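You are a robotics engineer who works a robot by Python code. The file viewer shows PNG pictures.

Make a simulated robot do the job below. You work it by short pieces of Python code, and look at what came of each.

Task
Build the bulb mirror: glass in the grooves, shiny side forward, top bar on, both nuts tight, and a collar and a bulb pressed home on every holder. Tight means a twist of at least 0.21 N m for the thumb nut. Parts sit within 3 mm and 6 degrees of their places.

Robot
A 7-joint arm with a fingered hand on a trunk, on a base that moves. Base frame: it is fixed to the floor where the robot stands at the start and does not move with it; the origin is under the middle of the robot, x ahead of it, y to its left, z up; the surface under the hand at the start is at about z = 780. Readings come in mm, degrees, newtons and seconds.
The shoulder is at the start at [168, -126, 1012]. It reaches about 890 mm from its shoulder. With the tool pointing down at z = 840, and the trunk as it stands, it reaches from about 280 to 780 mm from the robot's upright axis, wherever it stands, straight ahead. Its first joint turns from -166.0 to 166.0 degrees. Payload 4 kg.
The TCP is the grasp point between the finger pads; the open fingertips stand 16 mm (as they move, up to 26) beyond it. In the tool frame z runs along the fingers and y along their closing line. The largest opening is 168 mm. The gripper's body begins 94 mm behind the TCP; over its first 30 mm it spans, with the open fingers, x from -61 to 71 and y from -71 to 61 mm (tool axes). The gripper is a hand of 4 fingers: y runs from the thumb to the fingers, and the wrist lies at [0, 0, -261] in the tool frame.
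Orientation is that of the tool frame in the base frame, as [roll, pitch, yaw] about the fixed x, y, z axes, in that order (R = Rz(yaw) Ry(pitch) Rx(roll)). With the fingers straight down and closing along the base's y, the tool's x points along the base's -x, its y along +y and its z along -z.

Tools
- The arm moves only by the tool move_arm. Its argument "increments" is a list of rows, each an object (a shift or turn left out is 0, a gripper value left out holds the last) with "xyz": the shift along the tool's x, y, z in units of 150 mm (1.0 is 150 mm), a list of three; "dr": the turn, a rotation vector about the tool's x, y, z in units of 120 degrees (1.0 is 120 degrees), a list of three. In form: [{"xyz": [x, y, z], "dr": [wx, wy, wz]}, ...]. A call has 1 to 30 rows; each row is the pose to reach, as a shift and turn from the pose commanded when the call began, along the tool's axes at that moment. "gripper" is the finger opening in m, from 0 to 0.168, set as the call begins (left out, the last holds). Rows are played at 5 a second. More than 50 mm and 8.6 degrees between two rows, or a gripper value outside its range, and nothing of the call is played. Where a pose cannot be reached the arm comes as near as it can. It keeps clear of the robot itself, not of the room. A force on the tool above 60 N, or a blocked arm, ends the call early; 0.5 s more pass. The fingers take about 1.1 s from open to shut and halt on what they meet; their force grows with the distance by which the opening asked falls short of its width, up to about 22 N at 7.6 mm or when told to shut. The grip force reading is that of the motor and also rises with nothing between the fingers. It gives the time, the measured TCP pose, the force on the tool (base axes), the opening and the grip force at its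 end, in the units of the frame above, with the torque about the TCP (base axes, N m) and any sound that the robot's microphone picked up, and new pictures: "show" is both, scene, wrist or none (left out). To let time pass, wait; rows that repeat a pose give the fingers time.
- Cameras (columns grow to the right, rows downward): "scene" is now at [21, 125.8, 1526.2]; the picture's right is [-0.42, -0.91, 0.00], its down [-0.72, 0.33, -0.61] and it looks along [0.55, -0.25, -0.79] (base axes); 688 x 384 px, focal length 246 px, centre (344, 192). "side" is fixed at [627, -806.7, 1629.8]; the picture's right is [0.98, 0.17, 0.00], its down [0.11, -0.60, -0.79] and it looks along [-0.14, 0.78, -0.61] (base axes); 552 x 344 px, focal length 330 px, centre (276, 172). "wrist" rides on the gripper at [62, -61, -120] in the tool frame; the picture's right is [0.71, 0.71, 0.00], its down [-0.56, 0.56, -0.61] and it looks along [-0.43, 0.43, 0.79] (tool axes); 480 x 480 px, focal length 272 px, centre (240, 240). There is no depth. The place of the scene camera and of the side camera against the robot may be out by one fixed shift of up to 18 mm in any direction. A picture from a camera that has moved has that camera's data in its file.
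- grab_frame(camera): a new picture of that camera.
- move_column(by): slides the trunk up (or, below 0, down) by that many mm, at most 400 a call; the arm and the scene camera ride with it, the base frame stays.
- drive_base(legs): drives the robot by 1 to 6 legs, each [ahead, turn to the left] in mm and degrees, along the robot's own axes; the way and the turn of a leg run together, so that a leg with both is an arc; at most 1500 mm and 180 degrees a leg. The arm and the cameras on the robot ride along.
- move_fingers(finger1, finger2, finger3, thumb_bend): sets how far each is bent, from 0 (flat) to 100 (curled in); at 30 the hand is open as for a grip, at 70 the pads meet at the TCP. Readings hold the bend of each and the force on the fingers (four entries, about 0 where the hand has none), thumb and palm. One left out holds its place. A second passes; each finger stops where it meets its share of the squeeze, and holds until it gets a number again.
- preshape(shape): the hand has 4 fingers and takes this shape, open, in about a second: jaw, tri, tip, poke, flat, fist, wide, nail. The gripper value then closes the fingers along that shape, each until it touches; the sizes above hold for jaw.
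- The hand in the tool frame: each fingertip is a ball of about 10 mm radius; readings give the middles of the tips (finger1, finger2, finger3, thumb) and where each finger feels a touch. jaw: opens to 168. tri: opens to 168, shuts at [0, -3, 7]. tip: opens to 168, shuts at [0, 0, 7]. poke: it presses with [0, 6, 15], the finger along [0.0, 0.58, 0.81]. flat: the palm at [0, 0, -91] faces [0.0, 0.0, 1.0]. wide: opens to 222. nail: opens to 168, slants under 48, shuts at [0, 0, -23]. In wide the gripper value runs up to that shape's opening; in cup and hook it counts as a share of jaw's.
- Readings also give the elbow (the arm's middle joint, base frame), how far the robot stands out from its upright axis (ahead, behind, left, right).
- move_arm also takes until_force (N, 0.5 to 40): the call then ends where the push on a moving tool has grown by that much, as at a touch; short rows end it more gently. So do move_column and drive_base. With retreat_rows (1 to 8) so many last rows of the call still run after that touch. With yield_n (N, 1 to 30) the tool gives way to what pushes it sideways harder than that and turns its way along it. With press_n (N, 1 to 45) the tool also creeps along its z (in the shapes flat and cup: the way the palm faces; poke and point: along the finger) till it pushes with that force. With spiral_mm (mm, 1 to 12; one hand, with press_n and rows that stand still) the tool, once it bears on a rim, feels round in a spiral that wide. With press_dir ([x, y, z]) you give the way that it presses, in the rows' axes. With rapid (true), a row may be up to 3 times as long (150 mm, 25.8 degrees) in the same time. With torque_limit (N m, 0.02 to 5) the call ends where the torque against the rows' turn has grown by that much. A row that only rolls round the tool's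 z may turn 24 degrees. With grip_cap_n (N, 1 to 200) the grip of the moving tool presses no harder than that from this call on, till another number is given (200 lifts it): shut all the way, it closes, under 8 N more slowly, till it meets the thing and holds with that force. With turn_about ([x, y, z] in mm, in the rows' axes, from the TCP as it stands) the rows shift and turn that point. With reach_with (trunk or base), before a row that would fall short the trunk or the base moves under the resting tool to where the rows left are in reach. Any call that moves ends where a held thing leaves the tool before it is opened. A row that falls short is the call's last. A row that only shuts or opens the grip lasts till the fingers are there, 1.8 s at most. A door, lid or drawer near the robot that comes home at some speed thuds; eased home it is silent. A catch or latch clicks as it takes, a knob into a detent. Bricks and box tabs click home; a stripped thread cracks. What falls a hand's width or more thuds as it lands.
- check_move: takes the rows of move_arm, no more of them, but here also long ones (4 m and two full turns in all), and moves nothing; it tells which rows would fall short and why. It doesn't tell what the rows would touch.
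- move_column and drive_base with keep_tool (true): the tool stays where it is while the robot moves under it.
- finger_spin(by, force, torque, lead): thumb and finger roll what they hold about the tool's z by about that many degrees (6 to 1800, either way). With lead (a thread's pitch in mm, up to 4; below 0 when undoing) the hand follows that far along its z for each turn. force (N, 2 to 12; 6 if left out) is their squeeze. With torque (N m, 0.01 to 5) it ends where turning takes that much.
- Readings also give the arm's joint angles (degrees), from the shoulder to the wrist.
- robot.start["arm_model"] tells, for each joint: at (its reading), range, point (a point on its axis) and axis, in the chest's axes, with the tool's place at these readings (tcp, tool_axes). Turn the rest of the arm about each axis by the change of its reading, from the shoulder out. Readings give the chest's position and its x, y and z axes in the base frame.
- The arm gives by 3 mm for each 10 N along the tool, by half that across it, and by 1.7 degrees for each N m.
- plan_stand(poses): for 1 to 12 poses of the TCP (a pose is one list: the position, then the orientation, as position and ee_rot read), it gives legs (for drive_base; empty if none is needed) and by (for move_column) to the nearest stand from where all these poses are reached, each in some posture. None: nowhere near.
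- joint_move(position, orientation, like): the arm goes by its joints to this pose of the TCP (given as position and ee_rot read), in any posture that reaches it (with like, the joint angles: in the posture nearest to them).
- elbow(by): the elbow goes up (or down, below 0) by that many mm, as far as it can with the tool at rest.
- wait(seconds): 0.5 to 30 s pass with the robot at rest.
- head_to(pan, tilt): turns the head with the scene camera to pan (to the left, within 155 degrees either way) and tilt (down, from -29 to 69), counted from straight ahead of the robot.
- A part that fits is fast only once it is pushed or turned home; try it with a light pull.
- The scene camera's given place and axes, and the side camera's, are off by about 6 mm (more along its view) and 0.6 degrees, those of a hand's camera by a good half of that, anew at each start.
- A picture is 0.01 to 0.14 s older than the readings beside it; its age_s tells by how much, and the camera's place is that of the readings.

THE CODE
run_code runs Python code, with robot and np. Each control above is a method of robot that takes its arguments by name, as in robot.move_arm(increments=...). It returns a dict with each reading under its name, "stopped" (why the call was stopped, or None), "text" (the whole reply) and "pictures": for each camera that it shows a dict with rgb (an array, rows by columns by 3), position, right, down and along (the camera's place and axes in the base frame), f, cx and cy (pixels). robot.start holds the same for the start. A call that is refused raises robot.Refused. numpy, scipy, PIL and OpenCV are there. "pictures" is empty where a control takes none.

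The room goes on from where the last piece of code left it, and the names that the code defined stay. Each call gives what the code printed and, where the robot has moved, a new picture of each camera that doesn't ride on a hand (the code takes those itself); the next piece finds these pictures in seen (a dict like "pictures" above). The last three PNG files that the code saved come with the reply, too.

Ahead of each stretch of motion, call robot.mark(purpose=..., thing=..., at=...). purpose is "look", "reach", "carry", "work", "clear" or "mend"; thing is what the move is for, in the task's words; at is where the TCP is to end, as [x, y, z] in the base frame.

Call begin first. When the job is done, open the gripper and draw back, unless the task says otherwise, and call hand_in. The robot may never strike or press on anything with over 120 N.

Request:
begin()

```text
The code runs in /workdir/runs/start0.
clock: 0.0
position: [399.5, -167.9, 1245.1]
ee_rot: [-179.9, 0.0, -179.9]
wrist_force: [0.7, 0.5, -0.4]
wrist_torque: [0.01, 0.02, 0.0]
width: 168.0
gripper_force: 0.0
shape: jaw
bend: [30.0, 30.0, 30.0, 30.0]
finger forces: [0.0, 0.1, 0.1, 0.0, 0.0, 0.0]
fingertips: [[92.6, 0.1, 7.4], [0.6, 92.9, 7.2], [-93.3, 0.1, 7.2], [0.0, -93.6, 6.5]]
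joint angles: [49.2, -39.0, -10.5, 76.5, -0.2, 114.0, -100.0]
elbow: [154.9, -122.5, 1356.3]
trunk travel left (down, up): [-576.0, 14.0]
robot x, y, heading: [-2.6, -0.3, 0.0]
stands out: [504.0, 255.0, 267.0, 273.0]
chest position: [0.6, -0.0, 1092.0]
chest axes: [[1.0, 0.0, 0.0], [0.0, 1.0, 0.0], [0.0, 0.0, 1.0]]
head pan, tilt: [-24.6, 52.5]
at 0 s; pictures: scene, side
```

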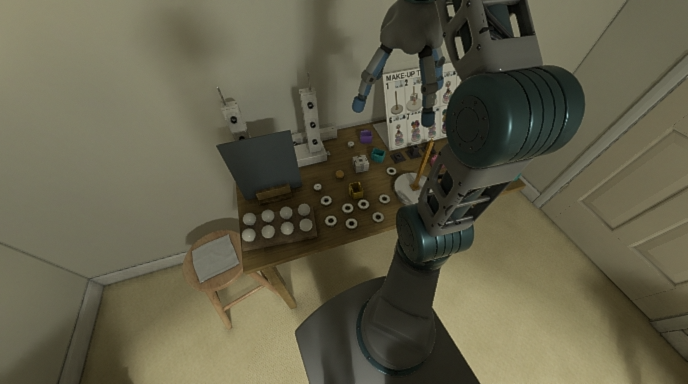

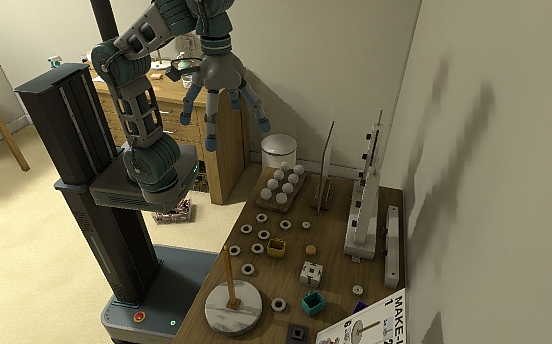

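```python
import numpy as np, cv2, os
from PIL import Image
print(robot.start.keys())
print(robot.start['arm_model'])
def save(pic,name,scale=2,box=None):
    im=Image.fromarray(np.asarray(pic['rgb']).astype(np.uint8))
    if box: im=im.crop(box)
    im=im.resize((int(im.width*scale),int(im.height*scale)),Image.BICUBIC)
    im.save(name)
P={}
for c in ['scene','side','wrist']:
    r=robot.grab_frame(camera=c)
    P[c]=r['pictures'][c]
    print(c,{k:v for k,v in P[c].items() if k!='rgb'})
save(P['scene'],'a.png',4,(180,50,480,290))
save(P['side'],'b.png',4,(190,90,440,344))
save(P['wrist'],'c.png',2)
```

```text
dict_keys(['stopped', 'text', 'clock', 'position', 'ee_rot', 'wrist_force', 'wrist_torque', 'width', 'gripper_force', 'shape', 'bend', 'finger forces', 'fingertips', 'joint angles', 'elbow', 'trunk travel left (down, up)', 'robot x, y, heading', 'stands out', 'chest position', 'chest axes', 'head pan, tilt', 'pictures', 'arm_model'])
{'at': [49.22, -38.97, -10.51, 76.5, -0.24, 113.97, -100.01], 'range': [[-164.0, 164.0], [-135.0, 135.0], [-84.0, 118.0], [2.0, 147.0], [-84.0, 84.0], [-115.0, 115.0], [-172.0, 172.0]], 'point': [[60.0, 0.0, -159.7], [168.4, -125.7, -79.7], [168.4, -125.7, 0.1], [156.2, -123.4, 264.5], [331.9, -155.2, 383.4], [399.3, -167.1, 413.9], [399.3, -167.2, 343.9]], 'axis': [[0.0, 0.0, -1.0], [0.0, 0.0, -1.0], [0.1779, 0.984, 0.0], [0.1779, 0.984, 0.0], [0.4003, -0.0724, -0.9135], [0.1742, 0.9847, -0.0017], [0.0003, -0.0018, -1.0]], 'slides': [False, False, False, False, False, False, False], 'tcp': [399.4, -167.6, 153.1], 'tool_axes': [[-1.0, 0.0004, -0.0003], [0.0004, 1.0, -0.0018], [0.0003, -0.0018, -1.0]]}
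scene {'position': array([  21. ,  125.8, 1526.2]), 'right': array([-0.4168, -0.909 ,  0.    ]), 'down': array([-0.7209,  0.3306, -0.6091]), 'along': array([ 0.5537, -0.2539, -0.7931]), 'f': 246.1, 'cx': 344.0, 'cy': 192.0, 'age_s': 0.05}
side {'position': array([ 627. , -806.7, 1629.8]), 'right': array([0.9848, 0.1738, 0.    ]), 'down': array([ 0.1057, -0.5987, -0.794 ]), 'along': array([-0.138 ,  0.7819, -0.6079]), 'f': 330.3, 'cx': 276.0, 'cy': 172.0, 'age_s': 0.096}
wrist {'position': array([ 337.8, -229.5, 1364.5]), 'right': array([-0.7069,  0.7073, -0.0016]), 'down': array([0.5572, 0.5583, 0.6146]), 'along': array([ 0.4356,  0.4337, -0.7888]), 'f': 271.9, 'cx': 240.0, 'cy': 240.0, 'age_s': 0.029}
at 0 s; pictures: a.png, b.png, c.png
```

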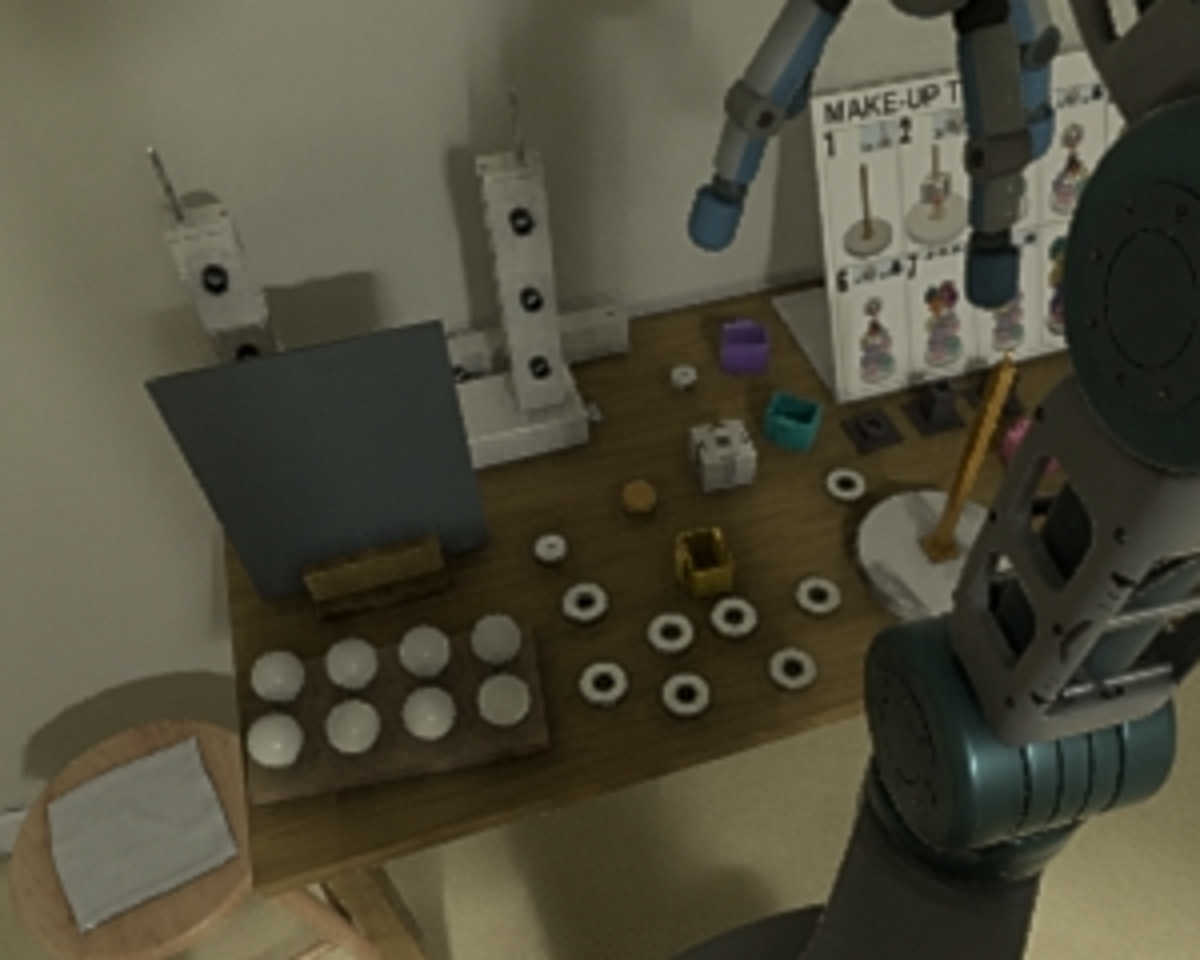

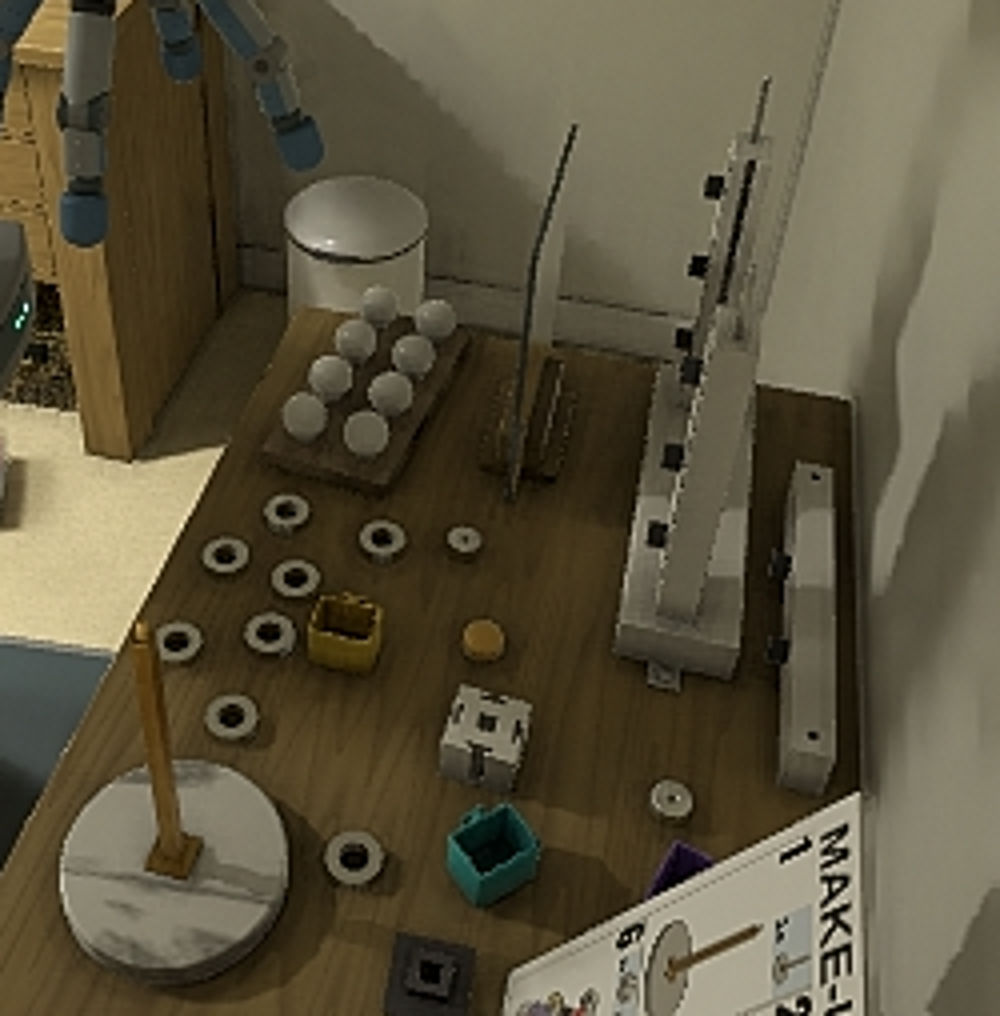

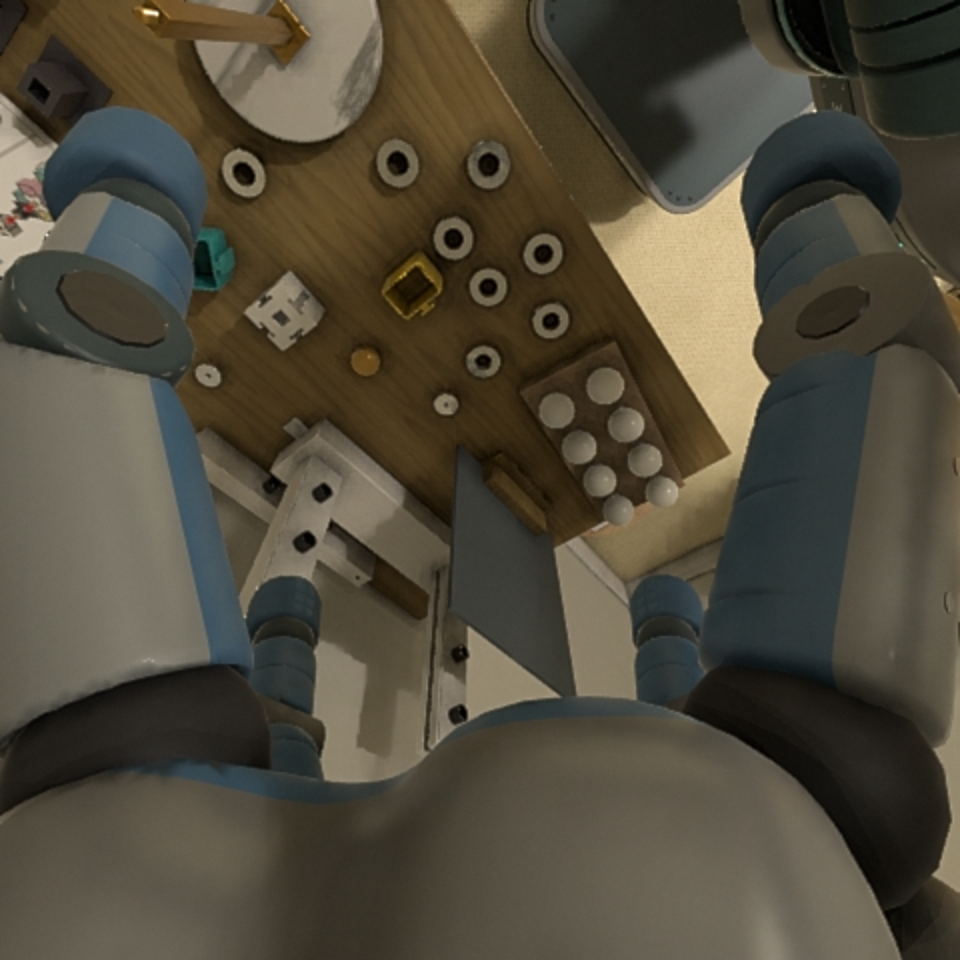

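```python
from scipy.spatial.transform import Rotation as Rot
def grab(c,n=6):
    acc=None
    for i in range(n):
        p=robot.grab_frame(camera=c)['pictures'][c]
        a=np.asarray(p['rgb']).astype(float)
        acc=a if acc is None else acc+a
    p=dict(p); p['rgb']=acc/n
    return p
def view(pic,name,box=None,scale=4,gamma=0.75,grid=True,pts=None,lines=None,gain=1.0):
    a=np.clip(np.asarray(pic['rgb']).astype(float)*gain/255,0,1)**gamma*255
    H,W=a.shape[:2]
    if box is None: box=(0,0,W,H)
    x0,y0,x1,y1=box
    im=cv2.resize(a[y0:y1,x0:x1].astype(np.uint8),None,fx=scale,fy=scale,interpolation=cv2.INTER_CUBIC)
    im=np.ascontiguousarray(im)
    def T(u,v): return (int(round((u-x0)*scale)),int(round((v-y0)*scale)))
    if grid:
        st=10 if scale>=5 else 20
        for u in range((x0//st+1)*st,x1,st):
            cv2.line(im,T(u,y0),(T(u,y0)[0],8),(255,255,0),1); cv2.putText(im,str(u),(T(u,y0)[0]-12,20),0,0.35,(255,255,0),1)
        for v in range((y0//st+1)*st,y1,st):
            cv2.line(im,T(x0,v),(8,T(x0,v)[1]),(255,255,0),1); cv2.putText(im,str(v),(10,T(x0,v)[1]+4),0,0.35,(255,255,0),1)
    if pts is not None:
        for p in pts:
            cv2.drawMarker(im,T(*p),(255,0,0),cv2.MARKER_CROSS,8,1)
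    if lines is not None:
        for p,q in lines:
            cv2.line(im,T(*p),T(*q),(0,255,0),1,cv2.LINE_AA)
    Image.fromarray(im).save(name)
# pixel coordinates: continuous, pixel i covers [i,i+1]
def ray(pic,u,v):
    d=pic['along']+pic['right']*(u-pic['cx'])/pic['f']+pic['down']*(v-pic['cy'])/pic['f']
    return np.array(pic['position'],float),d/np.linalg.norm(d)
def proj(pic,X):
    d=np.array(X,float)-pic['position']; z=d@pic['along']
    return np.array([pic['cx']+pic['f']*(d@pic['right'])/z,pic['cy']+pic['f']*(d@pic['down'])/z])
def onz(pic,u,v,z):
    o,d=ray(pic,u,v); return o+d*(z-o[2])/d[2]
def tri(obs):
    A=np.zeros((3,3));b=np.zeros(3)
    for pic,u,v in obs:
        o,d=ray(pic,u,v); M=np.eye(3)-np.outer(d,d); A+=M;b+=M@o
    X=np.linalg.solve(A,b)
    return X,[np.round(proj(p,X)-[u,v],1) for p,u,v in obs]
np.set_printoptions(precision=1,suppress=True,linewidth=160)
S0=grab('scene');D0=grab('side');W0=grab('wrist')
view(S0,'a.png',(205,65,355,185),8)
view(D0,'b.png',(300,100,420,300),6)
view(W0,'c.png',(80,150,330,390),5)
```

```text
at 0 s; pictures: a.png, b.png, c.png
```

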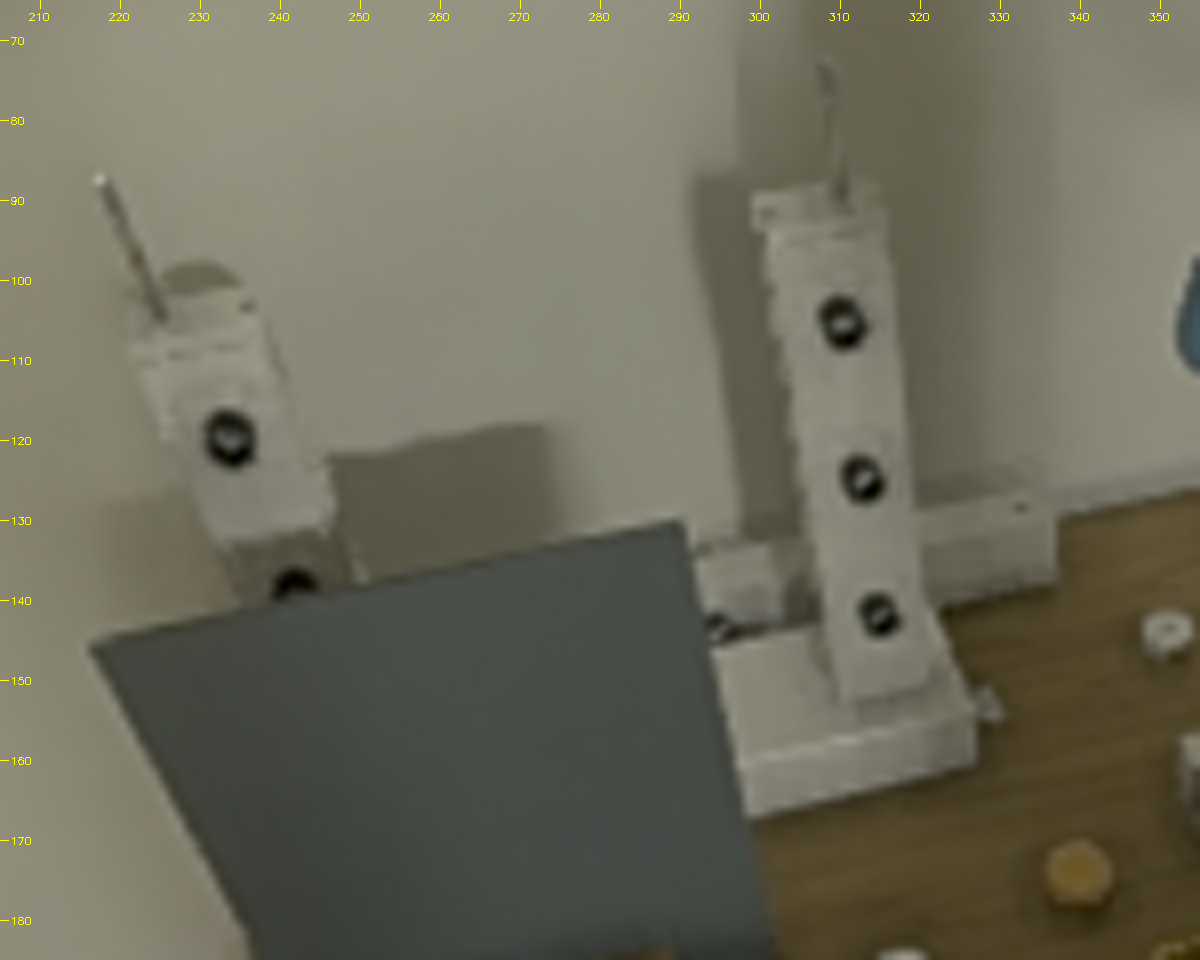

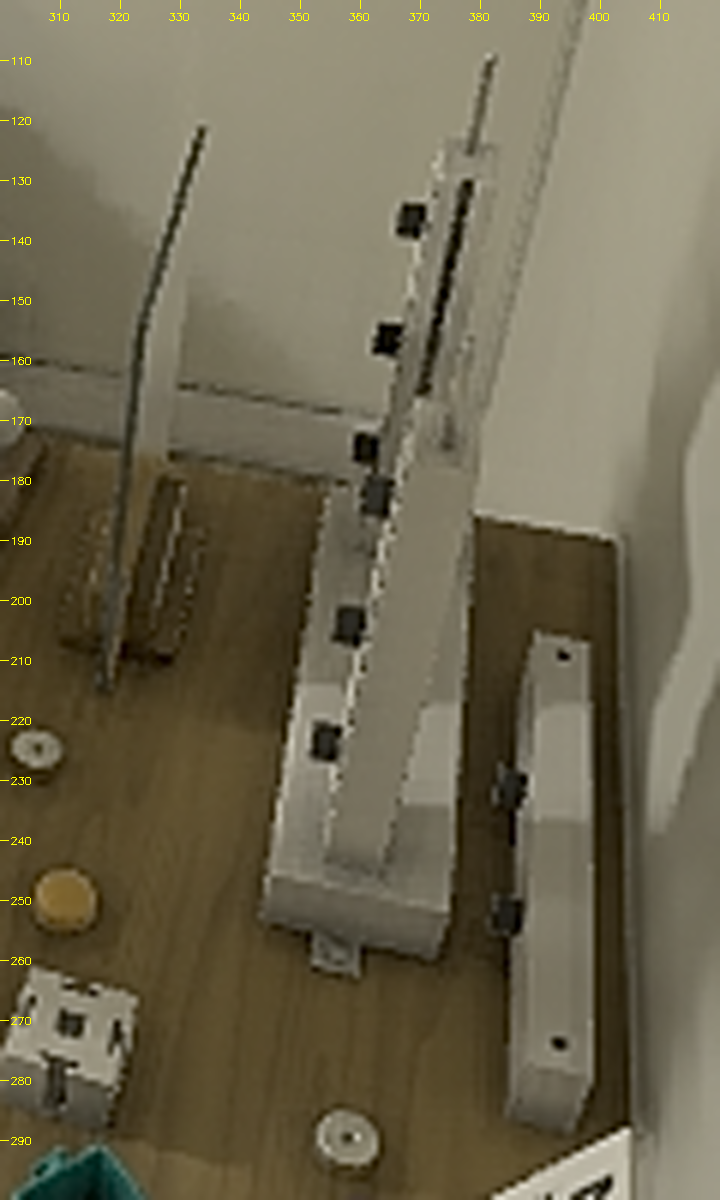

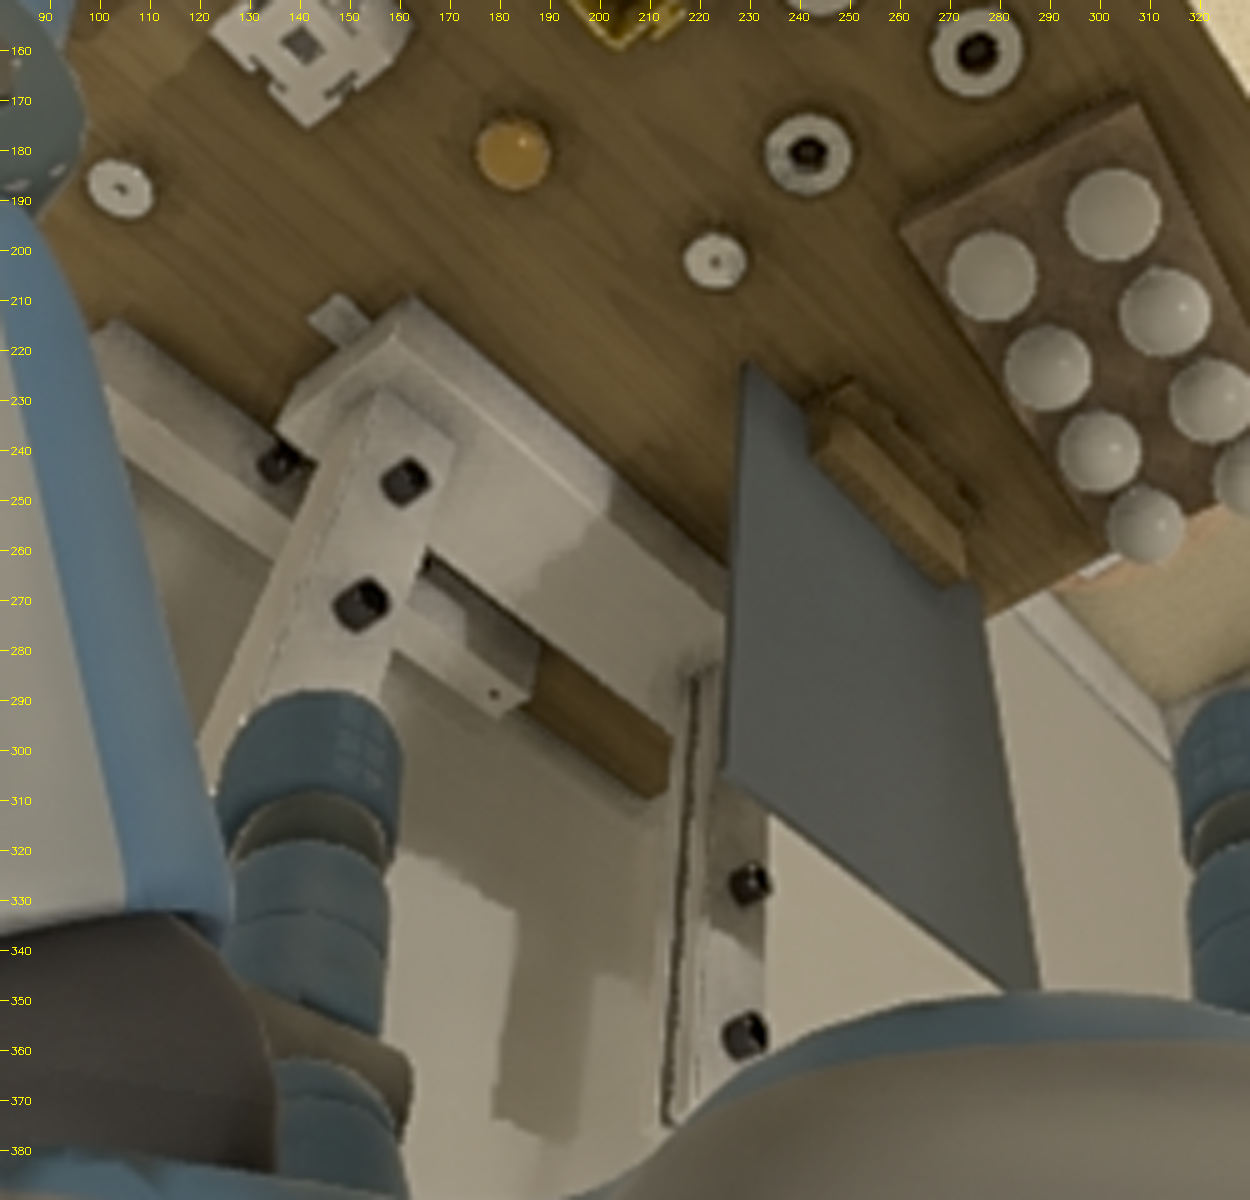

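```python
view(S0,'a.png',(230,130,410,270),7)
view(D0,'b.png',(210,150,380,320),7)
view(W0,'c.png',(90,50,370,290),4.5)
```

```text
at 0 s; pictures: a.png, b.png, c.png
```

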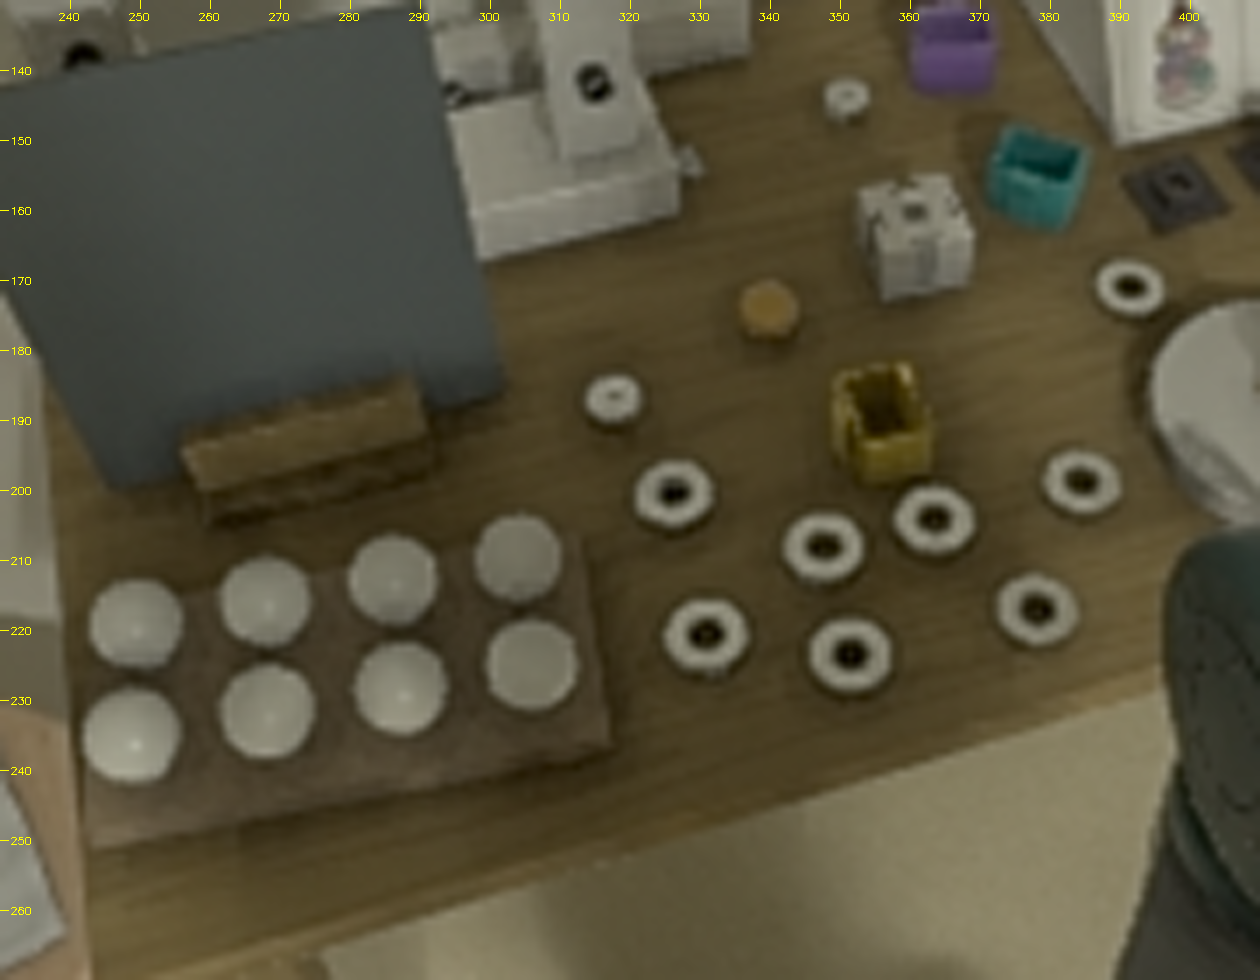

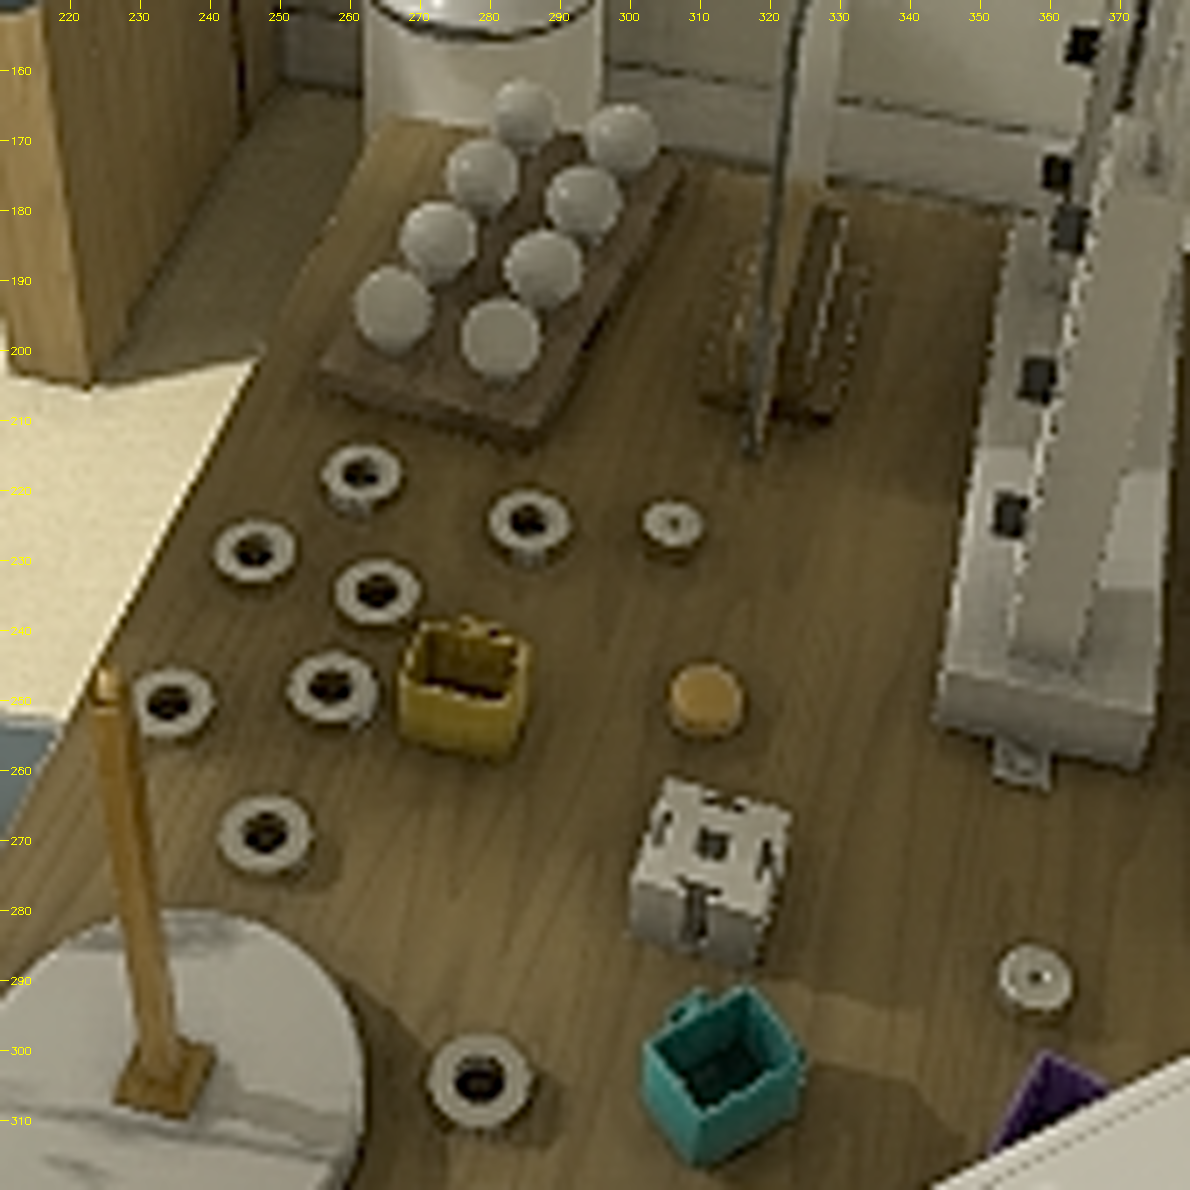

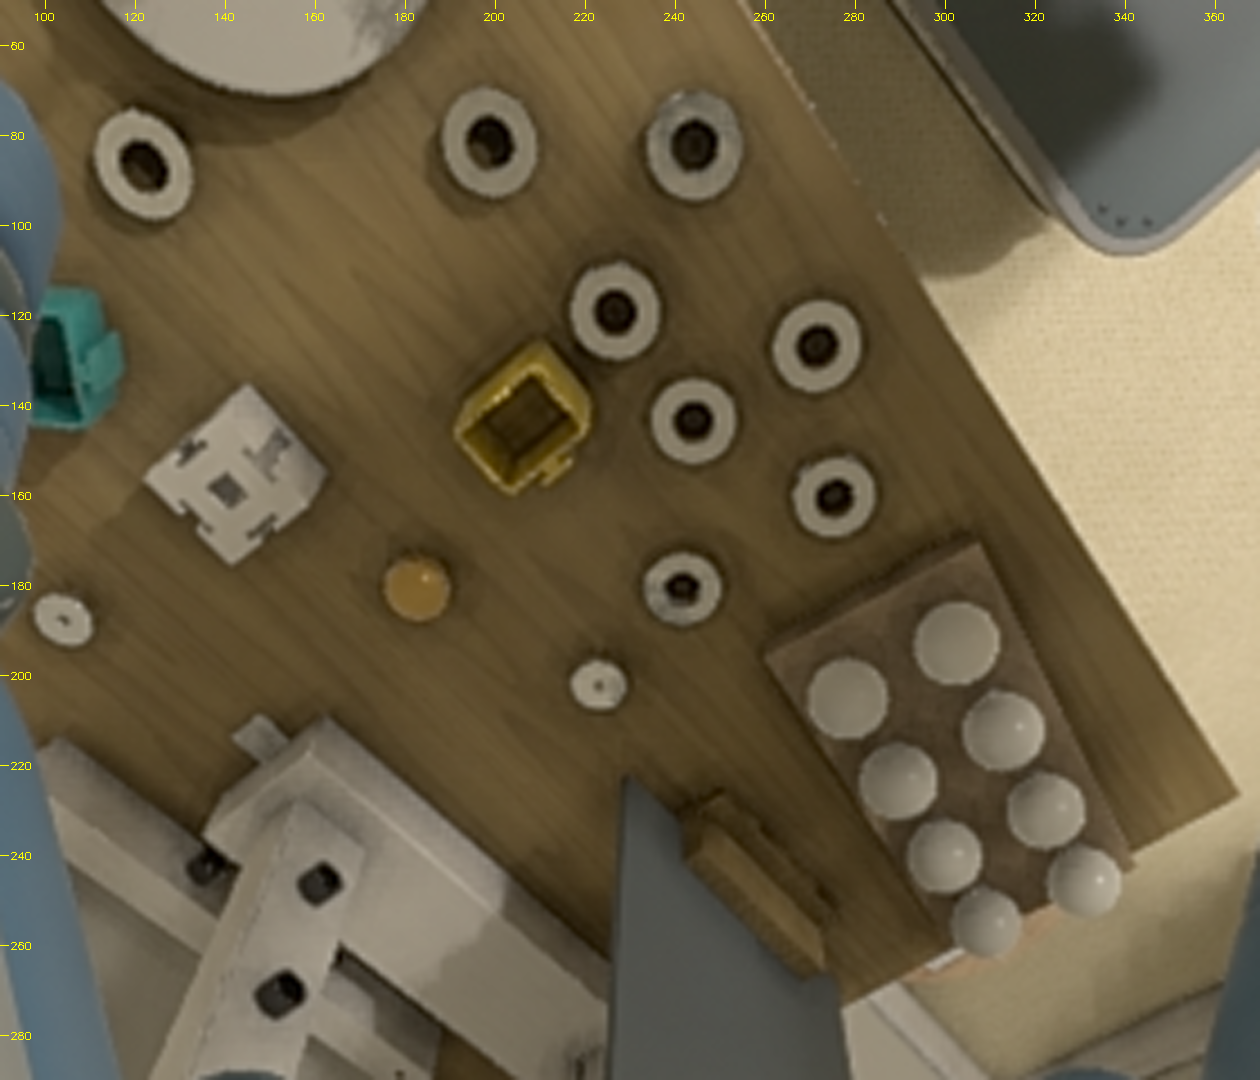

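```python
from scipy.optimize import least_squares
OBS=[]  # (picname, point, u, v, sigma)
PICS={'S0':(S0,'scene'),'D0':(D0,'side'),'W0':(W0,'wrist')}
def add(pn,d,off=(0,0),sc=1,sig=0.4):
    for k,(u,v) in d.items(): OBS.append((pn,k,off[0]+u/sc,off[1]+v/sc,sig))
add('S0',dict(c1=(674,494),c2=(707,635),c3=(824,547),c4=(851,655),c5=(935,519),c6=(1037,609),c7=(1082,482),c8=(1130,287),nA=(614,398),nB=(847,97),
  b1=(519,557),b2=(393,579),b3=(266,601),b4=(136,623),b5=(532,664),b6=(401,687),b7=(268,711),b8=(132,735),gold=(769,308),cube=(916,211)),(230,130),7)
add('D0',dict(c1=(529,521),c2=(362,473),c3=(378,591),c4=(255,551),c5=(333,687),c6=(171,703),c7=(266,833),c8=(481,1080),nA=(673,523),nB=(1035,976),
  b1=(501,338),b2=(544,267),b3=(584,201),b4=(622,139),b5=(393,308),b6=(438,239),b7=(482,174),b8=(523,113),gold=(707,698),cube=(712,845)),(210,150),7)
add('W0',dict(c1=(682,589),c2=(834,496),c3=(694,421),c4=(817,345),c5=(616,311),c6=(694,145),c7=(490,143),c8=(144,165),nA=(598,685),nB=(64,620),
  b1=(848,698),b2=(898,781),b3=(944,857),b4=(986,923),b5=(957,643),b6=(1004,730),b7=(1046,810),b8=(1084,881),gold=(416,589),cube=(228,490)),(90,50),4.5)
add('S0',dict(R1=(843,323),R2=(863,479),R3=(879,615),L1=(231,439),sL=(100,181),sLb=(163,318),sRb=(843,195),gTL=(90,648),gTR=(682,521),hR=(1021,507)),(205,65),8,0.6)
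add('S0',dict(gBR=(503,392)),(230,130),7,0.8)
add('D0',dict(L1=(411,220),L2=(387,339),L3=(366,447),R1=(376,495),R2=(349,624),R3=(326,742),sL=(491,58),sLb=(471,153),sRb=(447,448),gTL=(203,128),gTR=(141,325),gBR=(103,693),hR=(559,1043),hL=(563,656),TR=(507,916)),(300,100),6,0.6)
add('W0',dict(R3=(406,481),R2=(361,605),L3=(750,884),L2=(745,1036),gTR=(722,772),gBR=(748,362),hL=(494,693),TR=(278,463)),(80,150),5,0.6)
KNOWN={}
def corr(pic,kind,cp):
    # cp: dict kind-> (t,r), shift
    t,r=cp[kind]
    R=np.stack([pic['right'],pic['down'],pic['along']],1)
    U,_,Vt=np.linalg.svd(R); R=U@Vt
    pos=np.array(pic['position'])+R@t+(cp['shift'] if kind!='wrist' else 0)
    R2=R@Rot.from_rotvec(np.radians(r)).as_matrix()
    q=dict(pic); q['position']=pos; q['right'],q['down'],q['along']=R2.T
    return q
def unpack(x):
    return {'scene':(x[0:3],x[3:6]),'side':(x[6:9],x[9:12]),'wrist':(x[12:15],x[15:18]),'shift':x[18:21]}
def BA(extra=None,verbose=True):
    global CP,PT,CX
    names=sorted({o[1] for o in OBS if o[1] not in KNOWN})
    names=[n for n in names if sum(o[1]==n for o in OBS)>=2]
    obs=[o for o in OBS if o[1] in names or o[1] in KNOWN]
    X0=[tri([(PICS[o[0]][0],o[2],o[3]) for o in obs if o[1]==n])[0] for n in names]
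    x0=np.concatenate([np.zeros(21),np.ravel(X0)])
    pri=np.array([4,4,6,.45,.45,.45]*2+[2.2,2.2,3.5,.25,.25,.25]+[8,8,8])
    def f(x,ret=False):
        cp=unpack(x); pts=dict(zip(names,x[21:].reshape(-1,3))); pts.update(KNOWN)
        cams={k:corr(p,kind,cp) for k,(p,kind) in PICS.items()}
        r=[(proj(cams[o[0]],pts[o[1]])-[o[2],o[3]])/o[4] for o in obs]
        if ret: return cp,pts,r
        e=extra(pts) if extra else []
        return np.concatenate([np.ravel(r),x[:21]/pri,e])
    s=least_squares(f,x0,loss='soft_l1',f_scale=2)
    CP,PT,r=f(s.x,True); CX=s.x[:21]
    if verbose:
        with np.printoptions(precision=2): print(CP)
        print('rms',np.sqrt(np.mean(np.square(r))))
        for o,e in zip(obs,r):
            if np.linalg.norm(e)>2.5: print('big',o[:2],e*o[4])
    return PT
def ex(p):
    zs=np.array([p['c%d'%i][2] for i in range(1,9)]); zb=np.array([p['b%d'%i][2] for i in range(1,9)])
    return np.concatenate([(zs-zs.mean())/0.3,(zb-zb.mean())/0.3])
BA(ex)
for k,v in PT.items(): print(k,v)
```

```text
{'scene': (array([-0.9 , -0.16, -0.09]), array([ 0.21, -0.24,  0.15])), 'side': (array([-0.78,  1.53,  0.92]), array([-0.43,  0.38, -0.05])), 'wrist': (array([-0.05,  0.27, -0.75]), array([ 0.05,  0.21, -0.02])), 'shift': array([-0.8 ,  0.22, -5.55])}
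rms 3.2400662075045603
big ('D0', 'L2') [  0.4 -19.7]
big ('D0', 'L3') [  0.5 -17.8]
L1 [ 772.6  172.8 1041.3]
L2 [ 759.4  159.3 1047.7]
L3 [761.7 161.6 966.5]
R1 [ 744.6  -76.2 1042.1]
R2 [744.9 -76.9 961.4]
R3 [746.  -76.5 879.3]
TR [ 849.  -107.   801.2]
b1 [500.9  60.  822.7]
b2 [514.8 118.8 822.6]
b3 [528.6 177.7 822.6]
b4 [541.9 236.  822.6]
b5 [442.2  73.8 822.6]
b6 [455.6 132.3 822.6]
b7 [469.5 191.1 822.6]
b8 [483.2 249.6 822.6]
c1 [529.6 -30.6 788.1]
c2 [442.9 -13.2 788.1]
c3 [465.8 -87.4 788.1]
c4 [402.7 -72.6 788.1]
c5 [ 456.8 -146.6  788.1]
c6 [ 387.1 -168.1  788.1]
c7 [ 445.9 -227.9  788.1]
c8 [ 554.2 -324.   788.1]
cube [ 632.9 -223.6  819. ]
gBR [632.4  29.4 788.8]
gTL [ 654.5  237.6 1051.2]
gTR [ 631.    26.3 1053.1]
gold [ 624.3 -127.3  792.1]
hL [891.2  72.1 821.7]
hR [ 860.8 -198.2  824.2]
nA [599.2 -24.2 792.7]
nB [ 766.3 -244.6  792.6]
sL [ 797.5  181.1 1139.1]
sLb [ 797.9  180.  1082.5]
sRb [ 768.1  -90.  1083.9]
at 0 s; pictures: none, as the robot has not moved
```

```python
OBS=[(o[0],{'L3':'L2','L2':'L1'}[o[1]])+o[2:] if o[0]=='W0' and o[1] in('L2','L3') else o for o in OBS]
BA(ex)
for k,v in PT.items():
    if k[0] not in 'bc': print(k,v)
view(D0,'a.png',(0,0,300,344),4)
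view(S0,'b.png',(170,130,560,384),3.2)
view(S0,'c.png',(330,0,560,200),5)
```

```text
{'scene': (array([-0.85, -0.19, -0.63]), array([ 0.21, -0.11,  0.14])), 'side': (array([0.03, 1.7 , 1.82]), array([-0.41,  0.25,  0.09])), 'wrist': (array([ 0.  ,  0.13, -1.18]), array([-0.04,  0.17, -0.03])), 'shift': array([ 1.71,  1.64, -6.32])}
rms 0.19268178976193467
L1 [ 773.3  172.4 1040.8]
L2 [773.4 172.4 960.7]
R1 [ 745.4  -76.3 1042. ]
R2 [745.5 -77.  961.8]
R3 [746.4 -76.7 880.1]
TR [ 848.6 -107.5  802.8]
gBR [632.8  29.2 789.9]
gTL [ 655.5  237.3 1050.9]
gTR [ 632.    26.6 1053.2]
gold [ 624.6 -127.3  793.2]
hL [890.8  71.1 823.3]
hR [ 860.3 -198.5  825.1]
nA [599.6 -24.4 793.7]
nB [ 766.2 -244.7  794. ]
sL [ 798.5  180.9 1138.4]
sLb [ 798.7  179.6 1081.9]
sRb [ 769.   -90.1 1083.6]
at 0 s; pictures: a.png, b.png, c.png
```

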